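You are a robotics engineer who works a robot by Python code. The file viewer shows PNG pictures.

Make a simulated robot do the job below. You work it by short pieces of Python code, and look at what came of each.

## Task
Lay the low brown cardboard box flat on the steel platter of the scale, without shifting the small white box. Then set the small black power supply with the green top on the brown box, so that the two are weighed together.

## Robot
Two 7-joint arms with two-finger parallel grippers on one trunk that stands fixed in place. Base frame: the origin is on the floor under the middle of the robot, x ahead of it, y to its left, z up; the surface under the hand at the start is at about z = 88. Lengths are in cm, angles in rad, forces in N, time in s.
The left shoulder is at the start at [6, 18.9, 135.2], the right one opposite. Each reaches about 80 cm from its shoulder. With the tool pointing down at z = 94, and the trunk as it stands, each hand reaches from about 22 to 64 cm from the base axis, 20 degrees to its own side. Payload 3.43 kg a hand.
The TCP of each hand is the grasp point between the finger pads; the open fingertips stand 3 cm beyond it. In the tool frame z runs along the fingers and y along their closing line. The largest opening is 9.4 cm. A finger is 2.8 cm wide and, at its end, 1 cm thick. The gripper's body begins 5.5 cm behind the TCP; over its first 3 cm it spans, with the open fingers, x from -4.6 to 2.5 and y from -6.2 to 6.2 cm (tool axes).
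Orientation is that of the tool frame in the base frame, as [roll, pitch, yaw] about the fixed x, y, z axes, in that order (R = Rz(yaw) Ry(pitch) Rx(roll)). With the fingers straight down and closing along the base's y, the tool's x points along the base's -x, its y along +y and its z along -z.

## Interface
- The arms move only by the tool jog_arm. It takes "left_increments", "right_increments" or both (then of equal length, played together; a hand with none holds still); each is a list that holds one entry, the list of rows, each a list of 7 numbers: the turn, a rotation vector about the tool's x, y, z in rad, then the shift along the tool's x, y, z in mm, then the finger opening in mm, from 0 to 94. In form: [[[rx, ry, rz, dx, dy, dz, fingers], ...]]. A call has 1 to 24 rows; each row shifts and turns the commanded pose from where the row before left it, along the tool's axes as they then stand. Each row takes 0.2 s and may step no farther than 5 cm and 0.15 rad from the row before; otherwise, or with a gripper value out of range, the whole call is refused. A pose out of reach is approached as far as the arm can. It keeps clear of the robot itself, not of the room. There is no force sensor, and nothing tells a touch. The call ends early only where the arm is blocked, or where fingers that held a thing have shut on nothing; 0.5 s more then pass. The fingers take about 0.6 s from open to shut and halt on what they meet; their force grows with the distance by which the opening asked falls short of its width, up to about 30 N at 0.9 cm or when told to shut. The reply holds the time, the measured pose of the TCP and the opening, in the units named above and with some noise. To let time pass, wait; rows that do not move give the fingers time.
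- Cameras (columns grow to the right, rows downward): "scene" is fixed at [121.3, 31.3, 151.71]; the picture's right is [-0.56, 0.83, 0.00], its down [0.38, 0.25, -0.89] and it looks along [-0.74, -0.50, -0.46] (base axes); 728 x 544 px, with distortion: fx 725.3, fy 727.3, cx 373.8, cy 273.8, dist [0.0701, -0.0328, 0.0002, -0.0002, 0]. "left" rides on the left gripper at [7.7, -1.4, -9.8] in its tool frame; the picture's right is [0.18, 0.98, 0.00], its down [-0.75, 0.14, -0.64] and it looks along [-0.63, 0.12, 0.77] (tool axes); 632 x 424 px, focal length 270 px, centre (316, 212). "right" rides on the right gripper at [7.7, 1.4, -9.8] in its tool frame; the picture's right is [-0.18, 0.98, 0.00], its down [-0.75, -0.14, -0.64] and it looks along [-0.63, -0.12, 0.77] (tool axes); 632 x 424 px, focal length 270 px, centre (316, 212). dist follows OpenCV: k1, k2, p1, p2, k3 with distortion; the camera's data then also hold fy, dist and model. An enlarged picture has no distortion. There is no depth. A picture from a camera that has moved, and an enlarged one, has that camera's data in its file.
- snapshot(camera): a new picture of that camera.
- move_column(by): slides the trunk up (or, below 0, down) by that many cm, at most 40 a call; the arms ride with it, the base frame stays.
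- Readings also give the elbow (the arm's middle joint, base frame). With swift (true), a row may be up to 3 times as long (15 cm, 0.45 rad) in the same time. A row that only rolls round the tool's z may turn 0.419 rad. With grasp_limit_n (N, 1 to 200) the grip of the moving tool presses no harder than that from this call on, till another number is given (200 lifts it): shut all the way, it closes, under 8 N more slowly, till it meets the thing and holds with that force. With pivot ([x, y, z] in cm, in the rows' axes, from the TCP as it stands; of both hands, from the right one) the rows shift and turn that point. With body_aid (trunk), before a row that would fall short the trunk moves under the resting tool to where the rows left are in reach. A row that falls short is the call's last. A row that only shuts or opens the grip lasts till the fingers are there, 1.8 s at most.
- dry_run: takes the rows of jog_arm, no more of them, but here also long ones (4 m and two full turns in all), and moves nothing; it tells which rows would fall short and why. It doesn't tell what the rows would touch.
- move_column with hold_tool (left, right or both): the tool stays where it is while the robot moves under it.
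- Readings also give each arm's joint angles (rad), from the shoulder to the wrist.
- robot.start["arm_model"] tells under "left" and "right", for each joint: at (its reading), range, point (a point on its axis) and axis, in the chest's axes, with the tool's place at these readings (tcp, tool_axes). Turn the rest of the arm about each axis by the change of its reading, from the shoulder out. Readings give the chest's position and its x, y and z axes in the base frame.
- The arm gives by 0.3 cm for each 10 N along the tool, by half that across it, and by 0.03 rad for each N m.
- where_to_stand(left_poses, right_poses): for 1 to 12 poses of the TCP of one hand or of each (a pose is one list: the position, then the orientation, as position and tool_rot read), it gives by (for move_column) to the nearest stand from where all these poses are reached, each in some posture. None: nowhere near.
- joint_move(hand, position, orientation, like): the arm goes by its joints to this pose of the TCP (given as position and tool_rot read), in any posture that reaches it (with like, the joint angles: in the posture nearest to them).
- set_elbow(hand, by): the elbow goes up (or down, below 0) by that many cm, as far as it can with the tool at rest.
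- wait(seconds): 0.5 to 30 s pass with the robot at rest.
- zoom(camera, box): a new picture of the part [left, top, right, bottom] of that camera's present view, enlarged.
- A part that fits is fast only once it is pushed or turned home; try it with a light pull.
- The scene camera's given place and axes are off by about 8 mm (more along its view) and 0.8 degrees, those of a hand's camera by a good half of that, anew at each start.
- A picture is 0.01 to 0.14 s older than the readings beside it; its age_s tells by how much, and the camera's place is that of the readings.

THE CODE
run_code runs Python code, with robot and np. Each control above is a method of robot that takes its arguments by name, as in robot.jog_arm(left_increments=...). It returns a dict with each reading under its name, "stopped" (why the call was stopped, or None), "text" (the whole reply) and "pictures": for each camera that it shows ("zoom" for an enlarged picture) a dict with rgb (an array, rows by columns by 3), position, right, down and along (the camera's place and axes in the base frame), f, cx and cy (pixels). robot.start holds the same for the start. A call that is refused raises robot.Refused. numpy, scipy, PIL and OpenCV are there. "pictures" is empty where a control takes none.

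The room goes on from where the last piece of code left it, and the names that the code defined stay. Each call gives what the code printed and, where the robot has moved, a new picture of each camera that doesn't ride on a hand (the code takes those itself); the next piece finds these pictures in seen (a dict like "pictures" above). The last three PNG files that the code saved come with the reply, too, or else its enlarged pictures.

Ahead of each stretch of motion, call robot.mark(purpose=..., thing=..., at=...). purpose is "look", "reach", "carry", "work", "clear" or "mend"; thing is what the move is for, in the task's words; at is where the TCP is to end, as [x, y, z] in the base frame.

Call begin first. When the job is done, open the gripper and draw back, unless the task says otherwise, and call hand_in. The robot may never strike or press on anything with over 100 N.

Request:
begin()

```text
The code runs in /workdir/runs/start0.
t: 0.0
left_position: [34.32, 7.41, 127.13]
left_tool_rot: [-3.14, -0.001, 3.141]
left_opening: 9.43
left_joint angles: [-0.386, 0.175, 0.054, 2.182, 0.0, 0.731, 0.386]
left_elbow: [15.1, 15.16, 165.46]
right_position: [31.39, -27.12, 124.5]
right_tool_rot: [3.14, 0.0, -3.141]
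right_opening: 9.38
right_joint angles: [0.311, 0.073, 0.176, 2.297, 0.0, 0.595, -0.311]
right_elbow: [13.92, -21.52, 165.57]
trunk travel left (down, up): [-92.4, 6.6]
chest position: [0.19, -0.06, 135.01]
chest axes: [[1.0, -0.0002, -0.0009], [0.0002, 1.0, 0.0005], [0.0009, -0.0005, 1.0]]
at 0 s; pictures: scene
```

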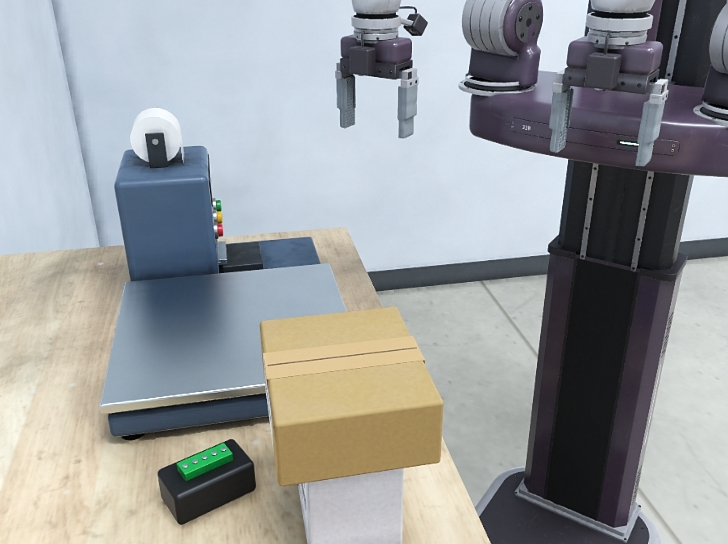

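```python
from PIL import Image
print(robot.start.keys())
print(robot.start["arm_model"])
def save(p,name):
    Image.fromarray(np.asarray(p['rgb']).astype(np.uint8)).save(name)
P={}
for c in ['scene','left','right']:
    r=robot.snapshot(camera=c)
    p=r['pictures'][c]; P[c]=p
    print(c,{k:v for k,v in p.items() if k!='rgb'})
    save(p,c+'0.png')
print(r['text'])
```

```text
dict_keys(['stopped', 'text', 't', 'left_position', 'left_tool_rot', 'left_opening', 'left_joint angles', 'left_elbow', 'right_position', 'right_tool_rot', 'right_opening', 'right_joint angles', 'right_elbow', 'trunk travel left (down, up)', 'chest position', 'chest axes', 'pictures', 'arm_model'])
{'left': {'at': [-0.38624, 0.17366, 0.05445, 2.18166, 0.00035, 0.73147, 0.38589], 'range': [[-2.25147, 2.25147], [-0.31416, 2.70526], [-0.45379, 1.65806], [0.03491, 2.56563], [-2.86234, 2.86234], [-2.00713, 0.95993], [-3.00197, 3.00197]], 'point': [[5.89, 18.94, -9.96], [5.88, 18.95, 0.04], [8.41, 17.92, 15.68], [14.86, 15.31, 30.36], [22.61, 12.15, 26.25], [34.0, 7.52, 12.58], [34.01, 7.51, 5.58]], 'axis': [[-0.0009, 0.0005, 1.0], [0.3767, 0.9263, -0.0001], [0.3767, 0.9263, -0.0001], [0.3767, 0.9263, -0.0001], [-0.6196, 0.2521, 0.7434], [0.3765, 0.9264, -0.0003], [-0.0011, 0.0008, 1.0]], 'slides': [False, False, False, False, False, False, False], 'tcp': [34.02, 7.5, -7.92], 'tool_axes': [[-1.0, 0.0002, -0.0011], [0.0002, 1.0, -0.0008], [0.0011, -0.0008, -1.0]]}, 'right': {'at': [0.31137, 0.07383, 0.17593, 2.2972, 0.0, 0.59446, -0.31119], 'range': [[-2.25147, 2.25147], [-0.31416, 2.70526], [-0.45379, 1.65806], [0.03491, 2.56563], [-2.86234, 2.86234], [-2.00713, 0.95993], [-3.00197, 3.00197]], 'point': [[5.89, -18.82, -9.95], [5.88, -18.82, 0.05], [6.99, -19.17, 15.89], [13.91, -21.39, 30.42], [21.26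, -23.76, 25.2], [31.08, -26.93, 9.98], [31.09, -26.93, 2.98]], 'axis': [[0.0009, -0.0005, -1.0], [0.3064, 0.9519, -0.0002], [0.3064, 0.9519, -0.0002], [0.3064, 0.9519, -0.0002], [0.5339, -0.1721, -0.8278], [0.3064, 0.9519, -0.0002], [0.001, -0.0006, -1.0]], 'slides': [False, False, False, False, False, False, False], 'tcp': [31.1, -26.94, -10.52], 'tool_axes': [[-1.0, 0.0002, -0.001], [0.0002, 1.0, -0.0005], [0.001, -0.0006, -1.0]]}}
scene {'position': array([121.3 ,  31.3 , 151.71]), 'right': array([-0.5573,  0.8303,  0.    ]), 'down': array([ 0.3795,  0.2547, -0.8894]), 'along': array([-0.7385, -0.4957, -0.4571]), 'f': 725.3, 'cx': 373.8, 'cy': 273.8, 'fy': 727.3, 'dist': array([ 0.0701, -0.0328,  0.0002, -0.0002,  0.    ]), 'model': 'radial', 'age_s': 0.107}
left {'position': array([ 26.67,   5.81, 136.89]), 'right': array([-1.847e-01,  9.828e-01,  3.000e-04]), 'down': array([0.7542, 0.1415, 0.6412]), 'along': array([ 0.6302,  0.1187, -0.7673]), 'f': 270.3, 'cx': 316.0, 'cy': 212.0, 'age_s': 0.023}
right {'position': array([ 23.65, -25.59, 134.37]), 'right': array([ 1.835e-01,  9.830e-01, -8.000e-04]), 'down': array([ 0.7555, -0.1405,  0.6399]), 'along': array([ 0.6289, -0.118 , -0.7684]), 'f': 270.3, 'cx': 316.0, 'cy': 212.0, 'age_s': 0.03}
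taken
at 0 s; pictures: scene0.png, left0.png, right0.png
```

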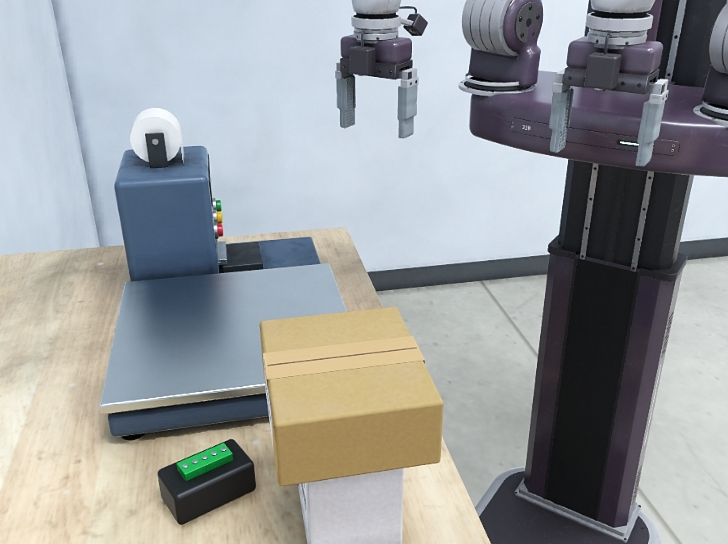

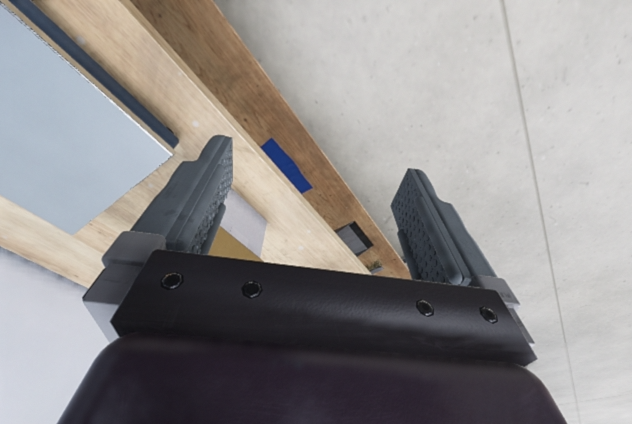

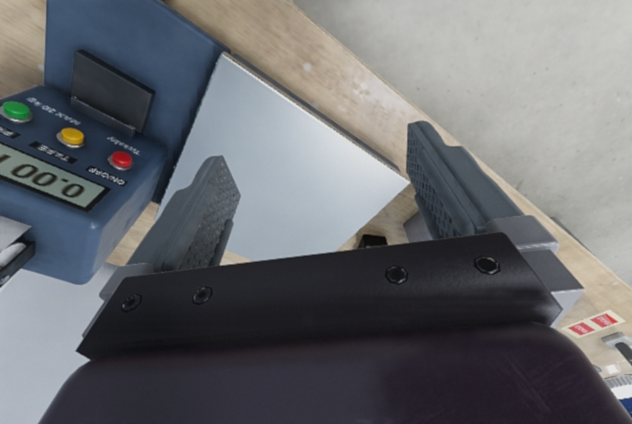

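```python
Z={}
def zoom(cam,box,name):
    r=robot.zoom(camera=cam,box=box); p=r['pictures']['zoom']; Z[name]=p
    save(p,name+'.png'); print(name,p['rgb'].shape,{k:v for k,v in p.items() if k!='rgb'}); return p
zoom('scene',[230,290,470,544],'zbox')
zoom('scene',[130,410,290,544],'zps')
zoom('scene',[80,220,400,460],'zsc')
```

```text
zbox (543, 728, 3) {'position': array([121.3 ,  31.3 , 151.71]), 'right': array([-0.5573,  0.8303,  0.    ]), 'down': array([ 0.3795,  0.2547, -0.8894]), 'along': array([-0.7385, -0.4957, -0.4571]), 'f': 1568.7, 'cx': 415.1, 'cy': -34.8, 'age_s': 0.107}
zps (543, 728, 3) {'position': array([121.3 ,  31.3 , 151.71]), 'right': array([-0.5573,  0.8303,  0.    ]), 'down': array([ 0.3795,  0.2547, -0.8894]), 'along': array([-0.7385, -0.4957, -0.4571]), 'f': 2976.5, 'cx': 1029.5, 'cy': -552.2, 'age_s': 0.107}
zsc (543, 728, 3) {'position': array([121.3 ,  31.3 , 151.71]), 'right': array([-0.5573,  0.8303,  0.    ]), 'down': array([ 0.3795,  0.2547, -0.8894]), 'along': array([-0.7385, -0.4957, -0.4571]), 'f': 1651.1, 'cx': 664.9, 'cy': 122.0, 'age_s': 0.107}
at 0 s; pictures: zbox.png, zps.png, zsc.png
```

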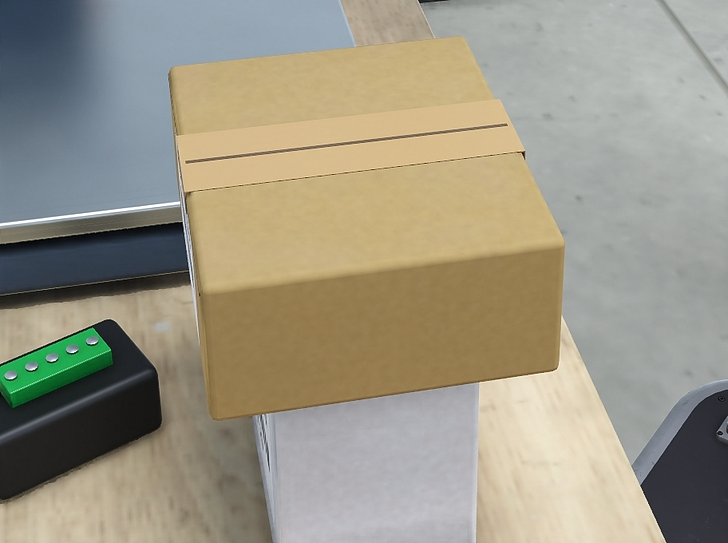

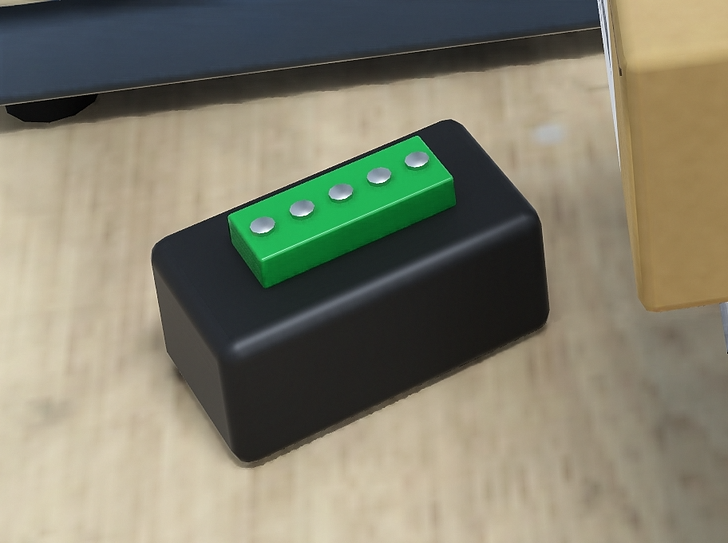

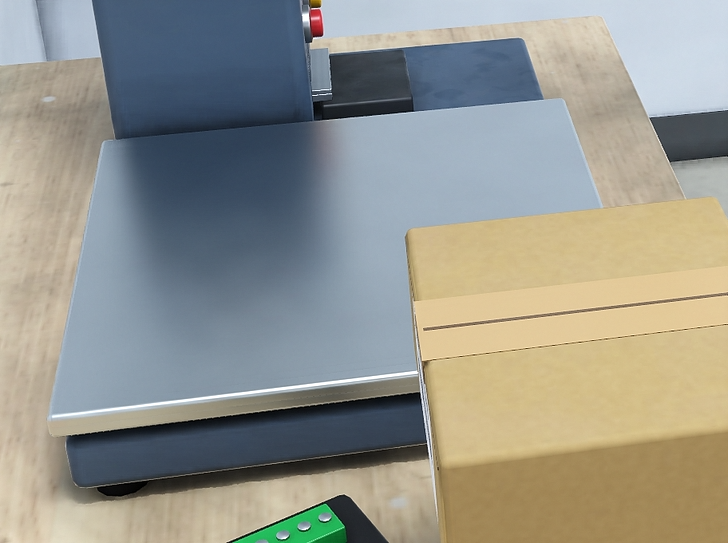

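```python
import cv2
def ray(p,u,v):
    fx=p['f']; fy=p.get('fy',fx)
    if 'dist' in p and p['dist'] is not None:
        K=np.array([[fx,0,p['cx']],[0,fy,p['cy']],[0,0,1]])
        x,y=cv2.undistortPoints(np.array([[[u,v]]],float),K,np.array(p['dist']))[0,0]
    else:
        x=(u-p['cx'])/fx; y=(v-p['cy'])/fy
    d=np.array(p['along'])+x*np.array(p['right'])+y*np.array(p['down'])
    return np.array(p['position'],float), d/np.linalg.norm(d)
def onz(p,u,v,z):
    o,d=ray(p,u,v); return o+d*(z-o[2])/d[2]
def proj(p,X):
    X=np.array(X,float)-p['position']
    x=X@p['right']/(X@p['along']); y=X@p['down']/(X@p['along'])
    if 'dist' in p:
        k1,k2,p1,p2,k3=p['dist']; r2=x*x+y*y; k=1+k1*r2+k2*r2*r2
        x,y=x*k+2*p1*x*y+p2*(r2+2*x*x), y*k+p1*(r2+2*y*y)+2*p2*x*y
    return np.array([p['cx']+p['f']*x,p['cy']+p.get('fy',p['f'])*y])
def tri(*obs):
    A=np.zeros((3,3));b=np.zeros(3);rs=[]
    for p,u,v in obs:
        o,d=ray(p,u,v);M=np.eye(3)-np.outer(d,d);A+=M;b+=M@o;rs.append((o,M))
    X=np.linalg.solve(A,b)
    return X,[np.linalg.norm(M@(X-o)) for o,M in rs]
np.set_printoptions(precision=2,suppress=True)
zoom('left',[100,110,340,290],'zl1')
zoom('right',[300,130,480,270],'zr1')
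zoom('right',[100,20,340,200],'zr2')
```

```text
zl1 (424, 632, 3) {'position': array([ 26.67,   5.81, 136.89]), 'right': array([-0.18,  0.98,  0.  ]), 'down': array([0.75, 0.14, 0.64]), 'along': array([ 0.63,  0.12, -0.77]), 'f': 636.6, 'cx': 542.1, 'cy': 240.3, 'age_s': 0.023}
zr1 (424, 632, 3) {'position': array([ 23.65, -25.59, 134.37]), 'right': array([ 0.18,  0.98, -0.  ]), 'down': array([ 0.76, -0.14,  0.64]), 'along': array([ 0.63, -0.12, -0.77]), 'f': 818.5, 'cx': 91.9, 'cy': 248.3, 'age_s': 0.03}
zr2 (424, 632, 3) {'position': array([ 23.65, -25.59, 134.37]), 'right': array([ 0.18,  0.98, -0.  ]), 'down': array([ 0.76, -0.14,  0.64]), 'along': array([ 0.63, -0.12, -0.77]), 'f': 636.6, 'cx': 542.1, 'cy': 452.3, 'age_s': 0.03}
at 0 s; pictures: zl1.png, zr1.png, zr2.png
```

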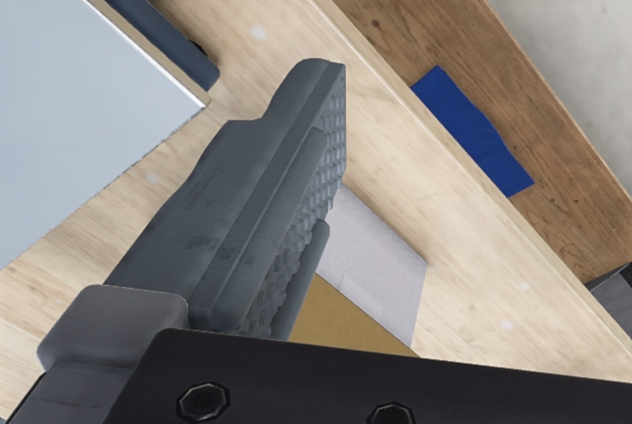

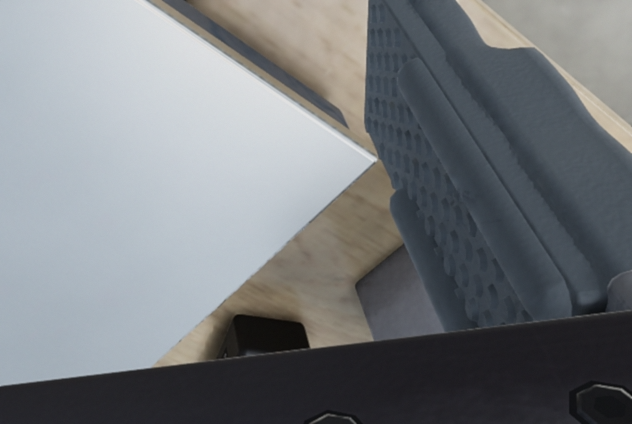

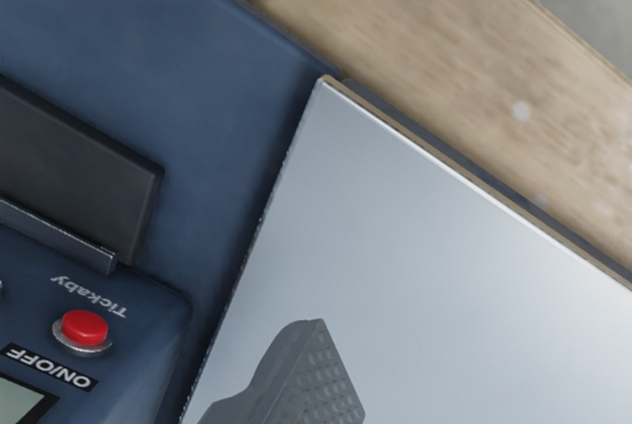

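```python
A,e=tri((Z['zr2'],322,79),(Z['zsc'],563,99));print('A',A,e)
B,e=tri((Z['zl1'],206,105),(Z['zr1'],374,160));print('B',B,e)
for z in [93,94,95,96]:
    print(z,[onz(Z['zsc'],*uv,z) for uv in [(563,99),(50,416),(104,141)]], onz(Z['zl1'],206,105,z), onz(Z['zr1'],374,160,z),onz(Z['zr2'],322,79,z))
print('white box bottom corner L',onz(Z['zl1'],427,263,88),'R',onz(Z['zr1'],356,285,88))
print('table spot', tri((Z['zl1'],152,177),(Z['zps'],548,134)), onz(Z['zl1'],152,177,88),onz(Z['zps'],548,134,88))
print('ps bottom',[onz(Z['zps'],*uv,88) for uv in [(245,466),(550,322),(168,358)]])
for z in [104,106,108,110,112,114,116]:
    c=[onz(Z['zbox'],*uv,z) for uv in [(168,68),(464,36),(566,242),(203,291)]]
    print(z,c,[round(np.linalg.norm(c[i]-c[(i+1)%4]),1) for i in range(4)])
```

```text
A [ 28.43 -39.8   93.45] [np.float64(0.8216404419357991), np.float64(0.8216404419357893)]
B [ 53.06 -14.32  94.41] [np.float64(0.23449591438061954), np.float64(0.23449591438060235)]
93 [array([ 27.65, -41.37,  93.  ]), array([ 77.1 , -41.16,  93.  ]), array([ 52.86, -66.04,  93.  ])] [ 54.23 -15.09  93.  ] [ 53.81 -13.94  93.  ] [ 28.08 -39.18  93.  ]
94 [array([ 29.24, -40.14,  94.  ]), array([ 77.85, -39.92,  94.  ]), array([ 54.02, -64.38,  94.  ])] [ 53.6  -14.61  94.  ] [ 53.08 -14.22  94.  ] [ 27.97 -38.85  94.  ]
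95 [array([ 30.84, -38.9 ,  95.  ]), array([ 78.6 , -38.69,  95.  ]), array([ 55.19, -62.72,  95.  ])] [ 52.97 -14.13  95.  ] [ 52.35 -14.5   95.  ] [ 27.87 -38.52  95.  ]
96 [array([ 32.43, -37.66,  96.  ]), array([ 79.36, -37.45,  96.  ]), array([ 56.35, -61.07,  96.  ])] [ 52.34 -13.66  96.  ] [ 51.62 -14.78  96.  ] [ 27.76 -38.19  96.  ]
white box bottom corner L [72.01  2.27 88.  ] R [ 68.89 -13.5   88.  ]
table spot (array([ 66.72, -24.13,  87.2 ]), [np.float64(0.17164446367342864), np.float64(0.17164446367341388)]) [ 65.98 -23.46  88.  ] [ 67.34 -23.67  88.  ]
ps bottom [array([ 82.66, -21.2 ,  88.  ]), array([ 73.65, -17.89,  88.  ]), array([ 81.  , -26.21,  88.  ])]
104 [array([ 63.36, -25.15, 104.  ]), array([ 50.42, -12.68, 104.  ]), array([ 64.96,   2.48, 104.  ]), array([ 77.86,  -9.96, 104.  ])] [np.float64(18.0), np.float64(21.0), np.float64(17.9), np.float64(21.0)]
106 [array([ 65.79, -22.78, 106.  ]), array([ 53.39, -10.83, 106.  ]), array([ 67.32,   3.69, 106.  ]), array([ 79.68,  -8.23, 106.  ])] [np.float64(17.2), np.float64(20.1), np.float64(17.2), np.float64(20.1)]
108 [array([ 68.22, -20.42, 108.  ]), array([ 56.36,  -8.99, 108.  ]), array([ 69.68,   4.9 , 108.  ]), array([ 81.51,  -6.5 , 108.  ])] [np.float64(16.5), np.float64(19.2), np.float64(16.4), np.float64(19.2)]
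110 [array([ 70.65, -18.05, 110.  ]), array([ 59.33,  -7.15, 110.  ]), array([ 72.04,   6.11, 110.  ]), array([ 83.33,  -4.77, 110.  ])] [np.float64(15.7), np.float64(18.4), np.float64(15.7), np.float64(18.4)]
112 [array([ 73.08, -15.68, 112.  ]), array([ 62.3,  -5.3, 112. ]), array([ 74.4 ,   7.31, 112.  ]), array([ 85.15,  -3.04, 112.  ])] [np.float64(15.0), np.float64(17.5), np.float64(14.9), np.float64(17.5)]
114 [array([ 75.51, -13.32, 114.  ]), array([ 65.27,  -3.46, 114.  ]), array([ 76.77,   8.52, 114.  ]), array([ 86.97,  -1.31, 114.  ])] [np.float64(14.2), np.float64(16.6), np.float64(14.2), np.float64(16.6)]
116 [array([ 77.94, -10.95, 116.  ]), array([ 68.25,  -1.61, 116.  ]), array([ 79.13,   9.73, 116.  ]), array([ 88.79,   0.42, 116.  ])] [np.float64(13.5), np.float64(15.7), np.float64(13.4), np.float64(15.7)]
at 0 s; pictures: none, as the robot has not moved
```

```python
from scipy.optimize import least_squares
def corners(q):
    cx,cy,th,a,b,z0,z1=q
    u=np.array([np.cos(th),np.sin(th),0]);v=np.array([-np.sin(th),np.cos(th),0])
    return lambda i,j,k: np.array([cx,cy,z1 if k else z0])+i*a/2*u+j*b/2*v
def linedist(p,X1,X2,uv):
    a=proj(p,X1);b=proj(p,X2);d=(b-a)/np.linalg.norm(b-a);w=np.array(uv)-a
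    return d[0]*w[1]-d[1]*w[0]
def res(q):
    C=corners(q);r=[]
    for ijk,uv in [((1,-1,1),(167,68)),((-1,-1,1),(465,36)),((-1,1,1),(567,242)),((1,1,1),(202,291)),((1,1,0),(212,421)),((-1,1,0),(559,371))]:
        r+=list(proj(Z['zbox'],C(*ijk))-uv)
    for uv in [(317,273),(418,357)]:
        r.append(linedist(Z['zl1'],C(-1,-1,0),C(-1,1,0),uv))
    return r
s=least_squares(res,[71,-6,-0.77,16,18,103,110]);print(s.x,np.degrees(s.x[2]),s.fun);qb=s.x
def res2(q):
    C=corners(list(q)+[88,103]);r=[]
    r+=list(proj(Z['zl1'],C(-1,1,0))-(427,263))
    r+=list(proj(Z['zr1'],C(1,-1,0))-(356,285))
    r.append(linedist(Z['zl1'],C(-1,1,0),C(-1,-1,0),(345,187)))
    r.append(linedist(Z['zr1'],C(1,-1,0),C(-1,-1,0),(402,245)))
    r.append(linedist(Z['zbox'],C(-1,1,0),C(-1,1,1),(478,390)))
    r.append(linedist(Z['zbox'],C(-1,1,0),C(-1,1,1),(476,540)))
    r.append(linedist(Z['zbox'],C(1,1,0),C(1,1,1),(272,420)))
    r.append(linedist(Z['zbox'],C(1,1,0),C(1,1,1),(279,540)))
    return r
s=least_squares(res2,[70,-6,-0.77,9,13]);print(s.x,np.degrees(s.x[2]),s.fun);qw=s.x
zoom('scene',[250,440,350,544],'zw')
zoom('scene',[90,90,330,300],'zpr')
zoom('right',[0,60,200,240],'zdisp')
```

```text
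[ 70.85  -6.32  -0.77  15.91  18.54 102.35 109.6 ] -43.95079954018001 [ 1.44 -0.12  0.11 -0.15 -0.65 -0.07 -0.63  0.21 -0.36  1.24  0.38 -1.22
 -1.92  2.16]
[70.64 -5.87 -0.86  9.73 13.02] -49.08359362441908 [-2.1   2.34 -4.01  0.65 -4.22 -2.95 -0.46  1.16 -1.31 -0.86]
zw (543, 728, 3) {'position': array([121.3 ,  31.3 , 151.71]), 'right': array([-0.56,  0.83,  0.  ]), 'down': array([ 0.38,  0.25, -0.89]), 'along': array([-0.74, -0.5 , -0.46]), 'f': 3851.1, 'cx': 753.2, 'cy': -875.2, 'age_s': 0.107}
zpr (543, 728, 3) {'position': array([121.3 ,  31.3 , 151.71]), 'right': array([-0.56,  0.83,  0.  ]), 'down': array([ 0.38,  0.25, -0.89]), 'along': array([-0.74, -0.5 , -0.46]), 'f': 1887.5, 'cx': 786.2, 'cy': 474.9, 'age_s': 0.107}
zdisp (424, 632, 3) {'position': array([ 23.65, -25.59, 134.37]), 'right': array([ 0.18,  0.98, -0.  ]), 'down': array([ 0.76, -0.14,  0.64]), 'along': array([ 0.63, -0.12, -0.77]), 'f': 636.6, 'cx': 744.4, 'cy': 358.0, 'age_s': 0.03}
at 0 s; pictures: zw.png, zpr.png, zdisp.png
```

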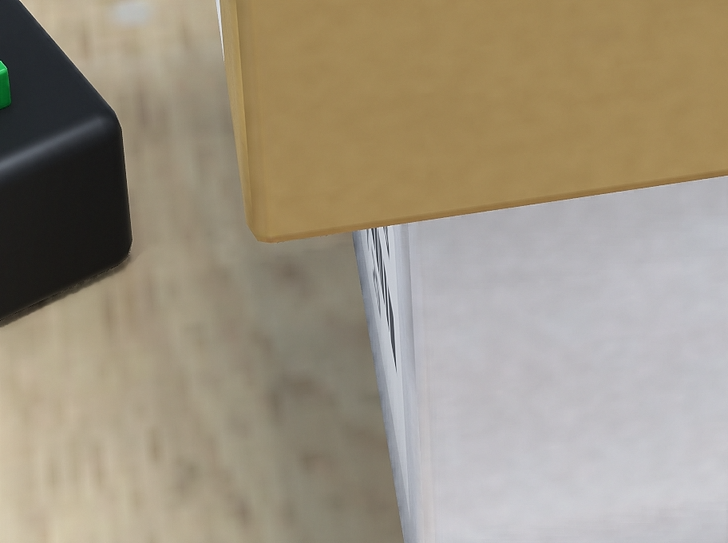

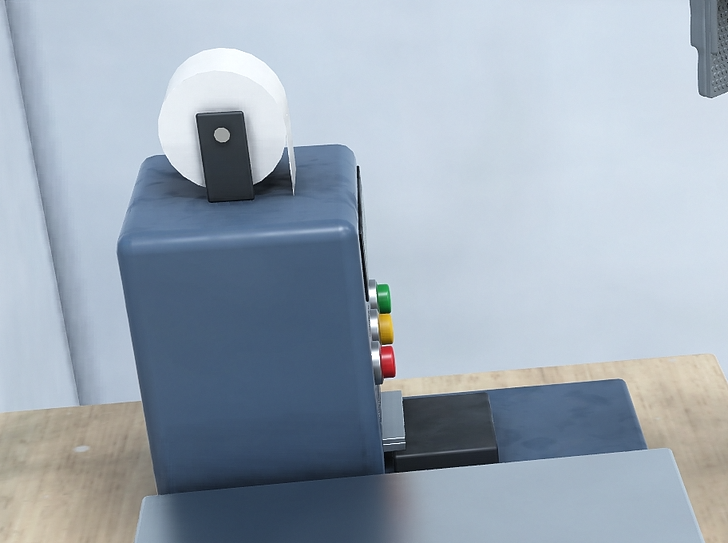

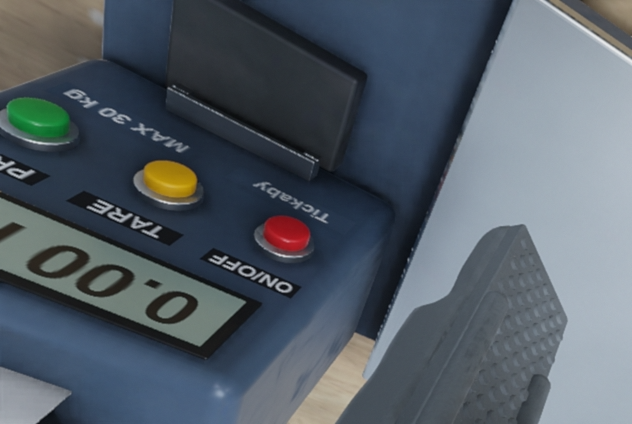

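```python
from scipy.spatial.transform import Rotation as Rot, Slerp
AM=robot.start['arm_model']
S=dict(robot.start)
def upd(r):
    for k,v in r.items():
        if k not in('pictures',): S[k]=v
    return r
def pose(h): return np.array(S[h+'_position'],float), Rot.from_euler('xyz',S[h+'_tool_rot']).as_matrix()
def rpy(R): return list(map(float,Rot.from_matrix(R).as_euler('xyz')))
def fk(h,q,chest=None):
    m=AM[h]; R=np.eye(3); t=np.zeros(3); pts=[]
    for i in range(7):
        a=np.array(m['axis'][i]);a/=np.linalg.norm(a);p=np.array(m['point'][i])
        pts.append(R@p+t)
        Ri=Rot.from_rotvec(a*(q[i]-m['at'][i])).as_matrix()
        t=R@(p-Ri@p)+t; R=R@Ri
    c=np.array(S['chest position']) if chest is None else np.array(chest)
    return R@np.array(m['tcp'])+t+c, R@np.array(m['tool_axes']).T, np.array(pts)+c
def ik(h,p,R,q0,chest=None):
    lo,hi=np.array(AM[h]['range']).T
    def f(q):
        a,B,_=fk(h,q,chest); return np.r_[a-p,30*Rot.from_matrix(B@R.T).as_rotvec(),0.05*(q-q0)]
    s=least_squares(f,np.clip(q0,lo+1e-3,hi-1e-3),bounds=(lo,hi)); return s.x,np.linalg.norm(s.fun[:6])
def rows_from(p0,R0,path):
    rows=[]
    for p,R,g in path:
        rows.append([*map(float,Rot.from_matrix(R0.T@R).as_rotvec()),*map(float,10*R0.T@(p-p0)),float(g)]);p0,R0=p,R
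    return rows
def bez(pts,s):
    pts=[np.array(p,float) for p in pts]
    while len(pts)>1: pts=[(1-s)*a+s*b for a,b in zip(pts[:-1],pts[1:])]
    return pts[0]
def ease(n,ramp=0.25):
    t=(np.arange(n)+0.5)/n; w=np.minimum(1,np.minimum(t,1-t)/ramp); w=np.sin(w*np.pi/2); return np.cumsum(w)/w.sum()
def mkpath(pts,R0,R1,g0,g1,n,ramp=0.25):
    sl=Slerp([0,1],Rot.from_matrix([R0,R1]))
    return [(bez(pts,s),sl(min(s,1)).as_matrix(),g0+(g1-g0)*min(s,1)) for s in ease(n,ramp)]
th=qb[2];U=np.array([np.cos(th),np.sin(th),0]);V=np.array([-np.sin(th),np.cos(th),0]);UP=np.array([0,0,1.])
face=np.array([qb[0],qb[1],106.0])-U*qb[3]/2
print(face)
pre=face-U*10
p0,R0=pose('left')
for sg in (1,-1):
    R1=np.c_[sg*V,sg*UP,U]
    print(sg,'angle',np.linalg.norm(Rot.from_matrix(R0.T@R1).as_rotvec()))
    path=mkpath([p0,pre-U*8+UP*3,pre],R0,R1,94,94,20)
    q=np.array(S['left_joint angles'])
    for i,(p,R,g) in enumerate(path):
        q,e=ik('left',p,R,q)
        if i%4==3: print(q,round(e,2))
    place=np.array([43.0,-24.3,98])-U*4
    for p in [face,(face+place)/2+UP*6,place]:
        q,e=ik('left',p,R1,q);print(p,q,round(e,2),fk('left',q)[2][3:6].round(0).tolist())
    print(robot.dry_run(left_increments=[rows_from(p0,R0,path+[(face,R1,94),(face+UP*3,R1,94),(place+UP*8,R1,94),(place,R1,94)])])['text'])
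```

```text
[ 65.12  -0.8  106.  ]
1 angle 2.5818858014059076
[-0.4   0.24  0.18  2.18 -0.44  0.38  0.56] 0.0
[-0.37 -0.31  1.55  1.34 -1.88  0.28  1.48] 0.0
[-0.33  0.12  1.66  1.03 -2.86  0.78  1.98] 3.04
[-0.42  0.67  1.66  0.39 -2.86  0.96  1.62] 12.29
[-0.48  0.92  1.66  0.03 -2.86  0.96  1.4 ] 17.87
[ 65.12  -0.8  106.  ] [-0.5   1.2   1.22  0.03 -2.86  0.83  1.38] 15.94 [[26.0, 8.0, 127.0], [33.0, 4.0, 122.0], [43.0, -1.0, 108.0]]
[ 52.62 -11.16 108.  ] [-0.73  0.88  1.66  0.03 -2.86  0.96  1.41] 9.14 [[20.0, 7.0, 130.0], [25.0, 1.0, 125.0], [33.0, -5.0, 109.0]]
[ 40.12 -21.52  98.  ] [-0.96  1.27  1.37  0.03 -2.86  0.96  1.44] 5.28 [[17.0, 3.0, 124.0], [21.0, -3.0, 118.0], [26.0, -10.0, 102.0]]
left hand would fall short: row 11, 12, 13, 14, 15, 16, 17, 18, 19, 20, 21, 22, 23, 24 (row 11: joint 3, 5 at its end (1 is at the shoulder); short by 0.8 cm and 0.07 rad; the last pose is in reach with the trunk moved by -5.0 cm; with body_aid the robot looks for a place from which the rows are in reach)
-1 angle 1.7235950799733295
[-0.21  0.27  0.16  2.14  0.39  0.47 -0.04] 0.0
[ 0.01  0.31  0.69  1.73  1.42  0.53 -1.08] 0.0
[ 0.11  0.58  0.89  1.37  1.87  0.87 -1.42] 0.0
[ 0.06  0.8   1.66  0.03  1.99  0.96 -1.05] 2.26
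[-0.03  0.89  1.59  0.03  2.29  0.96 -1.12] 5.52
[ 65.12  -0.8  106.  ] [-0.13  1.38  0.99  0.03  2.36  0.96 -1.07] 1.24 [[30.0, 16.0, 124.0], [38.0, 15.0, 120.0], [51.0, 13.0, 107.0]]
[ 52.62 -11.16 108.  ] [-0.47  0.87  1.66  0.03  2.79  0.96 -1.38] 1.95 [[23.0, 11.0, 130.0], [29.0, 7.0, 125.0], [38.0, 2.0, 110.0]]
[ 40.12 -21.52  98.  ] [-0.73  1.25  1.38  0.03  2.86  0.96 -1.43] 8.33 [[21.0, 6.0, 124.0], [26.0, 1.0, 118.0], [32.0, -4.0, 102.0]]
left hand would fall short: row 15, 16, 17, 18, 19, 20, 21, 22, 23, 24 (row 15: joint 3, 6 at its end (1 is at the shoulder); short by 1.0 cm and 0.07 rad; another posture of the arm reaches the last pose; with body_aid the robot looks for a place from which the rows are in reach)
at 0 s; pictures: scene
```

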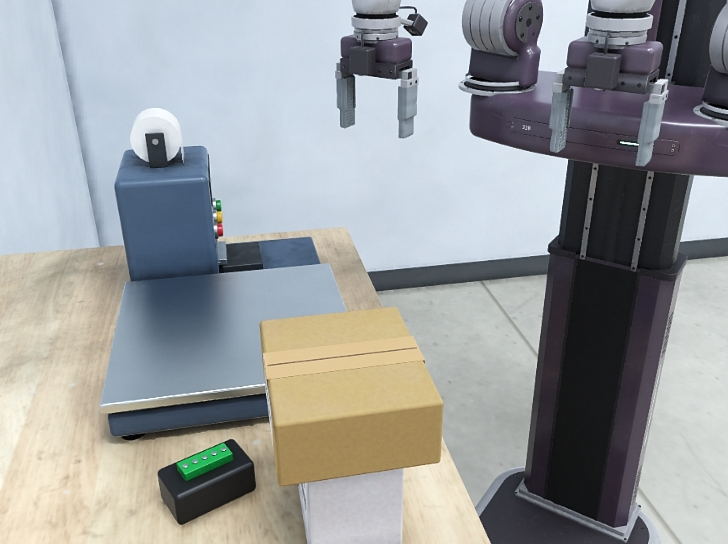

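```python
def jpath(h,q0,q1,p0,R0,p1,R1,g0,g1,n,ramp=0.25,qm=None):
    a0,B0,_=fk(h,q0);a1,B1,_=fk(h,q1)
    e0=Rot.from_matrix(R0@B0.T).as_rotvec();e1=Rot.from_matrix(R1@B1.T).as_rotvec()
    out=[]
    for s in ease(n,ramp):
        q=bez([q0,q1] if qm is None else [q0,qm,q1],s)
        a,B,_=fk(h,q)
        R=Rot.from_rotvec((1-s)*e0+s*e1)*Rot.from_matrix(B)
        out.append((a+(1-s)*(p0-a0)+s*(p1-a1),R.as_matrix(),g0+(g1-g0)*min(1,s)))
    return out
q0=np.array(S['left_joint angles'])
for sg in (1,-1):
    R1=np.c_[sg*V,sg*UP,U]
    q1,e=ik('left',pre,R1,np.array([-0.1,1.0,0.6,1.2,-0.8,-1.3,sg*1.5+0.3]));print('sg',sg,q1,e)
    path=jpath('left',q0,q1,p0,R0,pre,R1,94,94,20)
    print(np.array([p for p,_,_ in path])[1::3])
    q=q1
    for p in [face,(face+place)/2+UP*6,place,place-U*4]:
        q,e=ik('left',p,R1,q);print(p,q,round(e,2),fk('left',q)[2][3:6].round(0).tolist())
    print(robot.dry_run(left_increments=[rows_from(p0,R0,path+[(face,R1,94),(face+UP*3,R1,94),(place+UP*8,R1,94),(place,R1,94)])])['text'])
```

```text
sg 1 [ 0.04  1.1   1.05  0.69 -0.83 -1.36 -1.34] 0.00035708459074432593
[[ 37.02   7.29 126.21]
 [ 47.61   7.   122.3 ]
 [ 57.22   6.79 117.76]
 [ 62.87   6.49 113.37]
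 [ 63.93   6.14 109.52]
 [ 60.67   6.02 106.8 ]
 [ 57.92   6.14 106.  ]]
[ 65.12  -0.8  106.  ] [-0.12  1.37  0.73  0.49 -0.72 -1.14 -1.22] 0.0 [[33.0, 16.0, 127.0], [41.0, 15.0, 122.0], [50.0, 13.0, 106.0]]
[ 52.62 -11.16 108.  ] [-0.46  0.98  1.08  0.83 -0.31 -1.34 -1.5 ] 0.0 [[29.0, 8.0, 133.0], [34.0, 5.0, 126.0], [38.0, 3.0, 108.0]]
[ 40.12 -21.52  98.  ] [-0.94  1.41  0.94  0.63  0.17 -1.4  -1.6 ] 0.0 [[21.0, -1.0, 124.0], [24.0, -5.0, 116.0], [25.0, -7.0, 98.0]]
[ 37.24 -18.75  98.  ] [-0.96  1.33  1.06  0.7   0.19 -1.52 -1.58] 0.0 [[20.0, -1.0, 125.0], [22.0, -4.0, 116.0], [22.0, -5.0, 98.0]]
every row is in reach
sg -1 [ 0.04  1.34  0.42  1.26 -0.81 -1.49  1.66] 0.0003355315371311672
[[ 36.79   7.37 126.15]
 [ 46.47   7.25 122.13]
 [ 55.35   6.92 117.65]
 [ 60.81   6.3  113.39]
 [ 62.31   5.72 109.65]
 [ 60.05   5.76 106.9 ]
 [ 57.92   6.14 106.  ]]
[ 65.12  -0.8  106.  ] [-0.12  1.52  0.23  0.98 -0.69 -1.25  1.82] 0.0 [[37.0, 15.0, 130.0], [43.0, 14.0, 123.0], [50.0, 13.0, 106.0]]
[ 52.62 -11.16 108.  ] [-0.46  1.24  0.46  1.38 -0.31 -1.51  1.59] 0.0 [[33.0, 5.0, 135.0], [37.0, 4.0, 126.0], [38.0, 3.0, 108.0]]
[ 40.12 -21.52  98.  ] [-0.94  1.59  0.42  1.13  0.17 -1.56  1.57] 0.0 [[23.0, -4.0, 125.0], [25.0, -7.0, 116.0], [25.0, -7.0, 98.0]]
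[ 37.24 -18.75  98.  ] [-0.96  1.54  0.5   1.23  0.19 -1.69  1.6 ] 0.0 [[22.0, -4.0, 125.0], [24.0, -6.0, 116.0], [22.0, -5.0, 98.0]]
every row is in reach
at 0 s; pictures: scene
```

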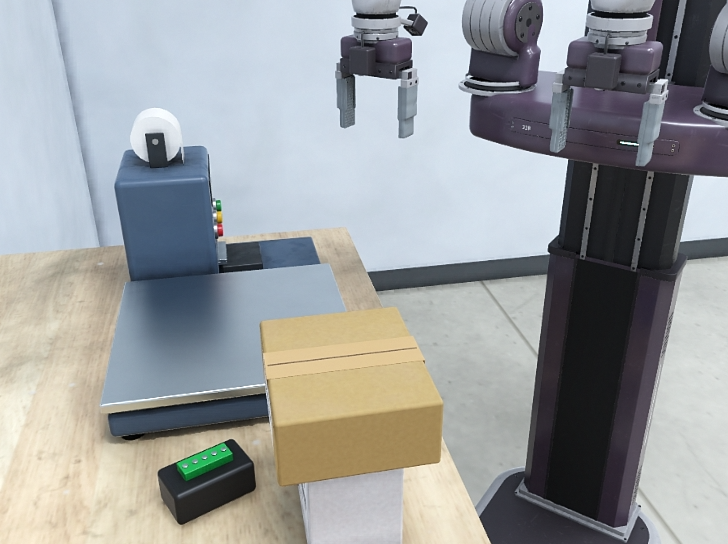

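```python
RL=np.c_[-V,-UP,U]
q1,e=ik('left',pre,RL,np.array([0.04,1.2,0.6,1.2,-0.8,-1.4,1.6]))
jp=jpath('left',q0,q1,p0,R0,pre,RL,94,94,18)
path=[(bez([p0,pre-U*6+UP*2,pre],s),R,94) for s,(_,R,_) in zip(ease(18),jp)]
rows=rows_from(p0,R0,path)
print(np.linalg.norm(np.array(rows)[:,:3],axis=1).max(),np.linalg.norm(np.array(rows)[:,3:6],axis=1).max())
d=robot.dry_run(left_increments=[rows])['text'];print(d)
CMD={}
if 'every row' in d and np.linalg.norm(np.array(rows)[:,:3],axis=1).max()<0.15:
    robot.mark(purpose='reach',thing='low brown cardboard box',at=list(map(float,face-U*0.8)))
    r=upd(robot.jog_arm(left_increments=[rows]));print(r['text'],r['pictures'].keys())
    CMD['left']=(pre,RL)
    p,R=pose('left');print(p-pre,Rot.from_matrix(R@RL.T).as_rotvec()*1000)
    P['l1']=robot.snapshot(camera='left')['pictures']['left'];save(P['l1'],'l1.png')
```

```text
0.1475318336187788 30.953959670803354
every row is in reach
t: 4.9
left_position: [57.76, 6.13, 106.09]
left_tool_rot: [-1.574, 0.003, -2.341]
left_opening: 9.43
left_joint angles: [0.044, 1.058, 1.157, 0.576, -0.845, -1.33, 1.824]
left_elbow: [30.63, 19.83, 130.55]
right_position: [31.42, -27.09, 124.5]
right_tool_rot: [3.14, -0.001, -3.141]
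right_opening: 9.38
right_joint angles: [0.312, 0.077, 0.157, 2.306, 0.0, 0.602, -0.312]
right_elbow: [14.12, -20.92, 165.46]
left joints allow a turn about the tool's z of: [4.887, -1.222]
trunk travel left (down, up): [-92.4, 6.6]
chest position: [0.17, -0.07, 135.01]
chest axes: [[1.0, 0.0, -0.0015], [0.0, 1.0, 0.0002], [0.0015, -0.0002, 1.0]] dict_keys([])
[-0.16 -0.01  0.09] [ 4.38  0.22 -3.11]
at 5 s; pictures: scene, l1.png
```

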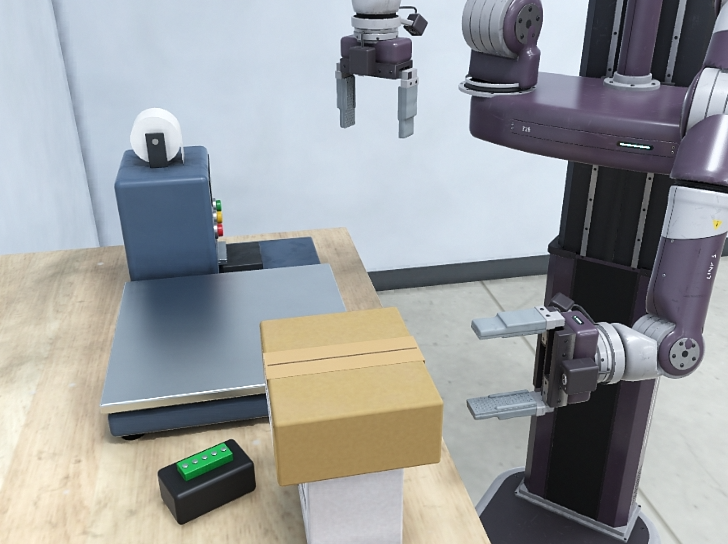

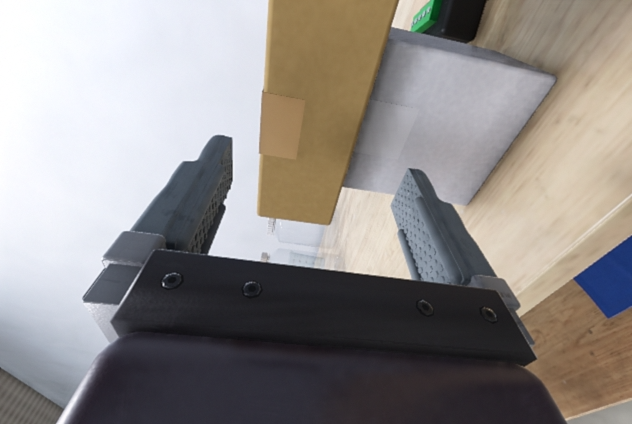

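```python
POSE1=pose('left')
zoom('left',[240,140,390,240],'a1')
zoom('left',[230,0,480,168],'a2')
zoom('left',[330,30,600,220],'a3')
```

```text
a1 (424, 632, 3) {'position': array([ 45.53,   7.5 , 107.38]), 'right': array([-0.13, -0.12, -0.98]), 'down': array([ 0.06,  0.99, -0.13]), 'along': array([ 0.99, -0.08, -0.12]), 'f': 1138.7, 'cx': 320.2, 'cy': 304.7, 'age_s': 0.03}
a2 (424, 632, 3) {'position': array([ 45.53,   7.5 , 107.38]), 'right': array([-0.13, -0.12, -0.98]), 'down': array([ 0.06,  0.99, -0.13]), 'along': array([ 0.99, -0.08, -0.12]), 'f': 682.1, 'cx': 217.6, 'cy': 535.0, 'age_s': 0.03}
a3 (424, 632, 3) {'position': array([ 45.53,   7.5 , 107.38]), 'right': array([-0.13, -0.12, -0.98]), 'down': array([ 0.06,  0.99, -0.13]), 'along': array([ 0.99, -0.08, -0.12]), 'f': 603.1, 'cx': -16.5, 'cy': 406.1, 'age_s': 0.03}
at 5 s; pictures: a1.png, a2.png, a3.png
```

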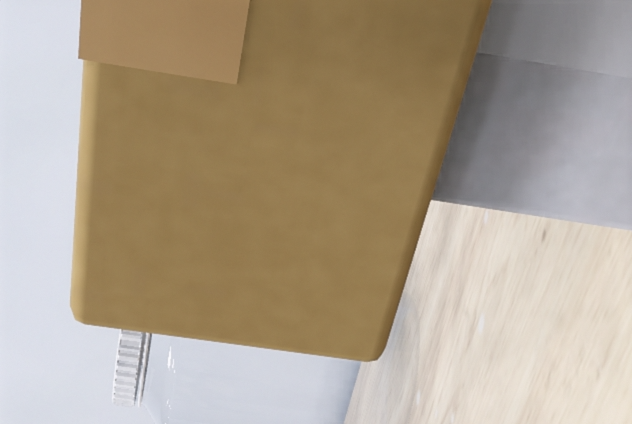

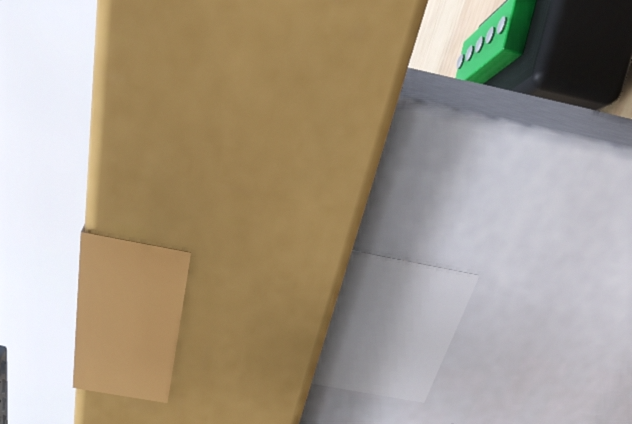

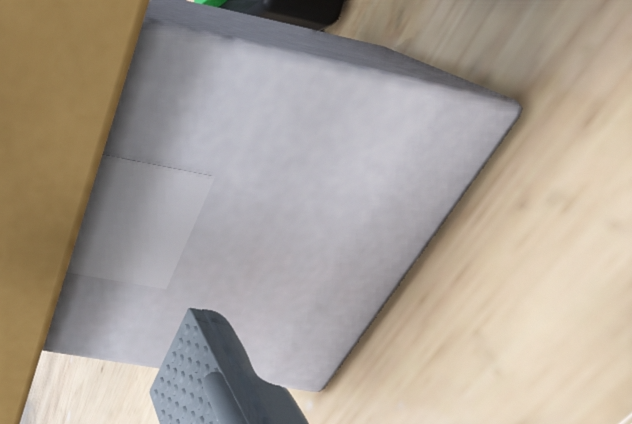

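```python
zoom('scene',[420,295,600,430],'s1')
zoom('scene',[315,55,435,145],'s2')
P['r1']=robot.snapshot(camera='right')['pictures']['right'];save(P['r1'],'r1.png')
for h,n in (('left','s1'),('right','s2')):
    p,R=pose(h)
    for y in (-4.7,4.7): print(h,y,proj(Z[n],p+R@np.array([0,y,3])))
p,R=pose('left')
for y in (-4.7,4.7): print([proj(P['l1'],p+R@np.array([x,y,3])) for x in (-1.4,0,1.4)])
```

```text
s1 (543, 728, 3) {'position': array([121.3 ,  31.3 , 151.71]), 'right': array([-0.56,  0.83,  0.  ]), 'down': array([ 0.38,  0.25, -0.89]), 'along': array([-0.74, -0.5 , -0.46]), 'f': 2933.6, 'cx': -183.8, 'cy': -85.0, 'age_s': 0.081}
s2 (543, 728, 3) {'position': array([121.3 ,  31.3 , 151.71]), 'right': array([-0.56,  0.83,  0.  ]), 'down': array([ 0.38,  0.25, -0.89]), 'along': array([-0.74, -0.5 , -0.46]), 'f': 4412.3, 'cx': 356.6, 'cy': 1320.8, 'age_s': 0.081}
left -4.7 [253.42 147.94]
left 4.7 [231.83 435.78]
right -4.7 [265.97 398.36]
right 4.7 [584.59 456.37]
[array([225.87, 177.37]), array([225.09, 154.99]), array([224.2 , 129.61])]
[array([387.23, 201.54]), array([395.87, 182.19]), array([405.59, 160.45])]
at 5 s; pictures: s1.png, s2.png, r1.png
```

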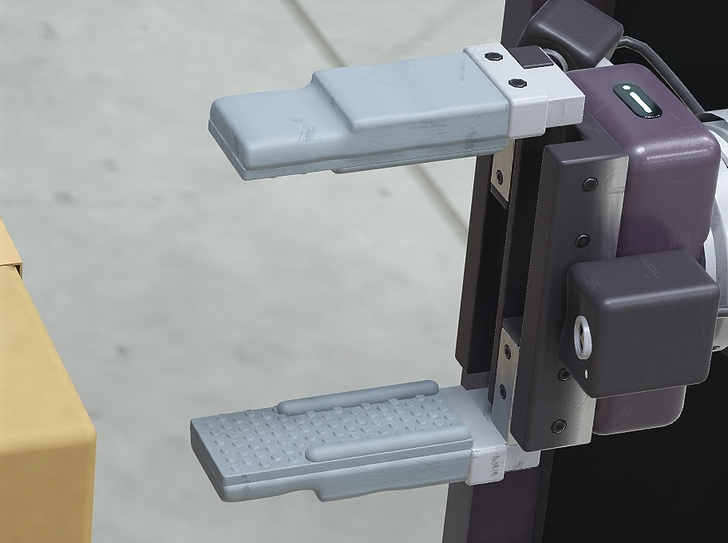

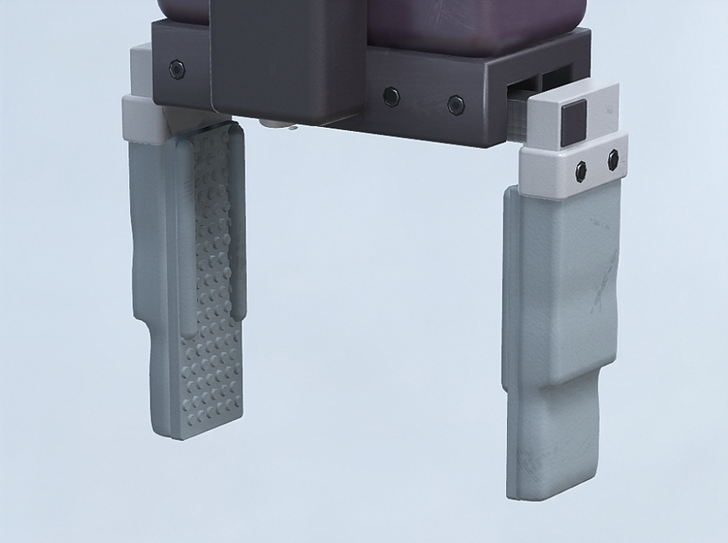

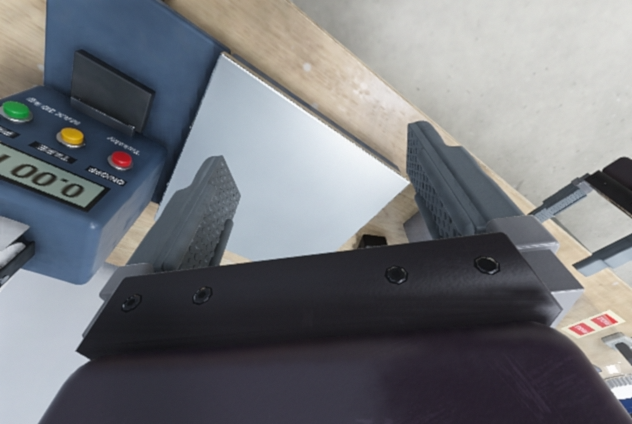

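```python
zoom('left',[200,115,440,275],'fl')
zoom('right',[195,105,435,265],'fr')
zoom('right',[500,150,632,290],'rl')
```

```text
fl (424, 632, 3) {'position': array([ 45.53,   7.5 , 107.38]), 'right': array([-0.13, -0.12, -0.98]), 'down': array([ 0.06,  0.99, -0.13]), 'along': array([ 0.99, -0.08, -0.12]), 'f': 711.7, 'cx': 305.5, 'cy': 256.8, 'age_s': 0.03}
fr (424, 632, 3) {'position': array([ 23.69, -25.56, 134.39]), 'right': array([ 0.18,  0.98, -0.  ]), 'down': array([ 0.76, -0.14,  0.64]), 'along': array([ 0.63, -0.12, -0.77]), 'f': 711.7, 'cx': 318.6, 'cy': 283.1, 'age_s': 0.037}
rl (424, 632, 3) {'position': array([ 23.69, -25.56, 134.39]), 'right': array([ 0.18,  0.98, -0.  ]), 'down': array([ 0.76, -0.14,  0.64]), 'along': array([ 0.63, -0.12, -0.77]), 'f': 818.5, 'cx': -325.0, 'cy': 187.8, 'age_s': 0.037}
at 5 s; pictures: fl.png, fr.png, rl.png
```

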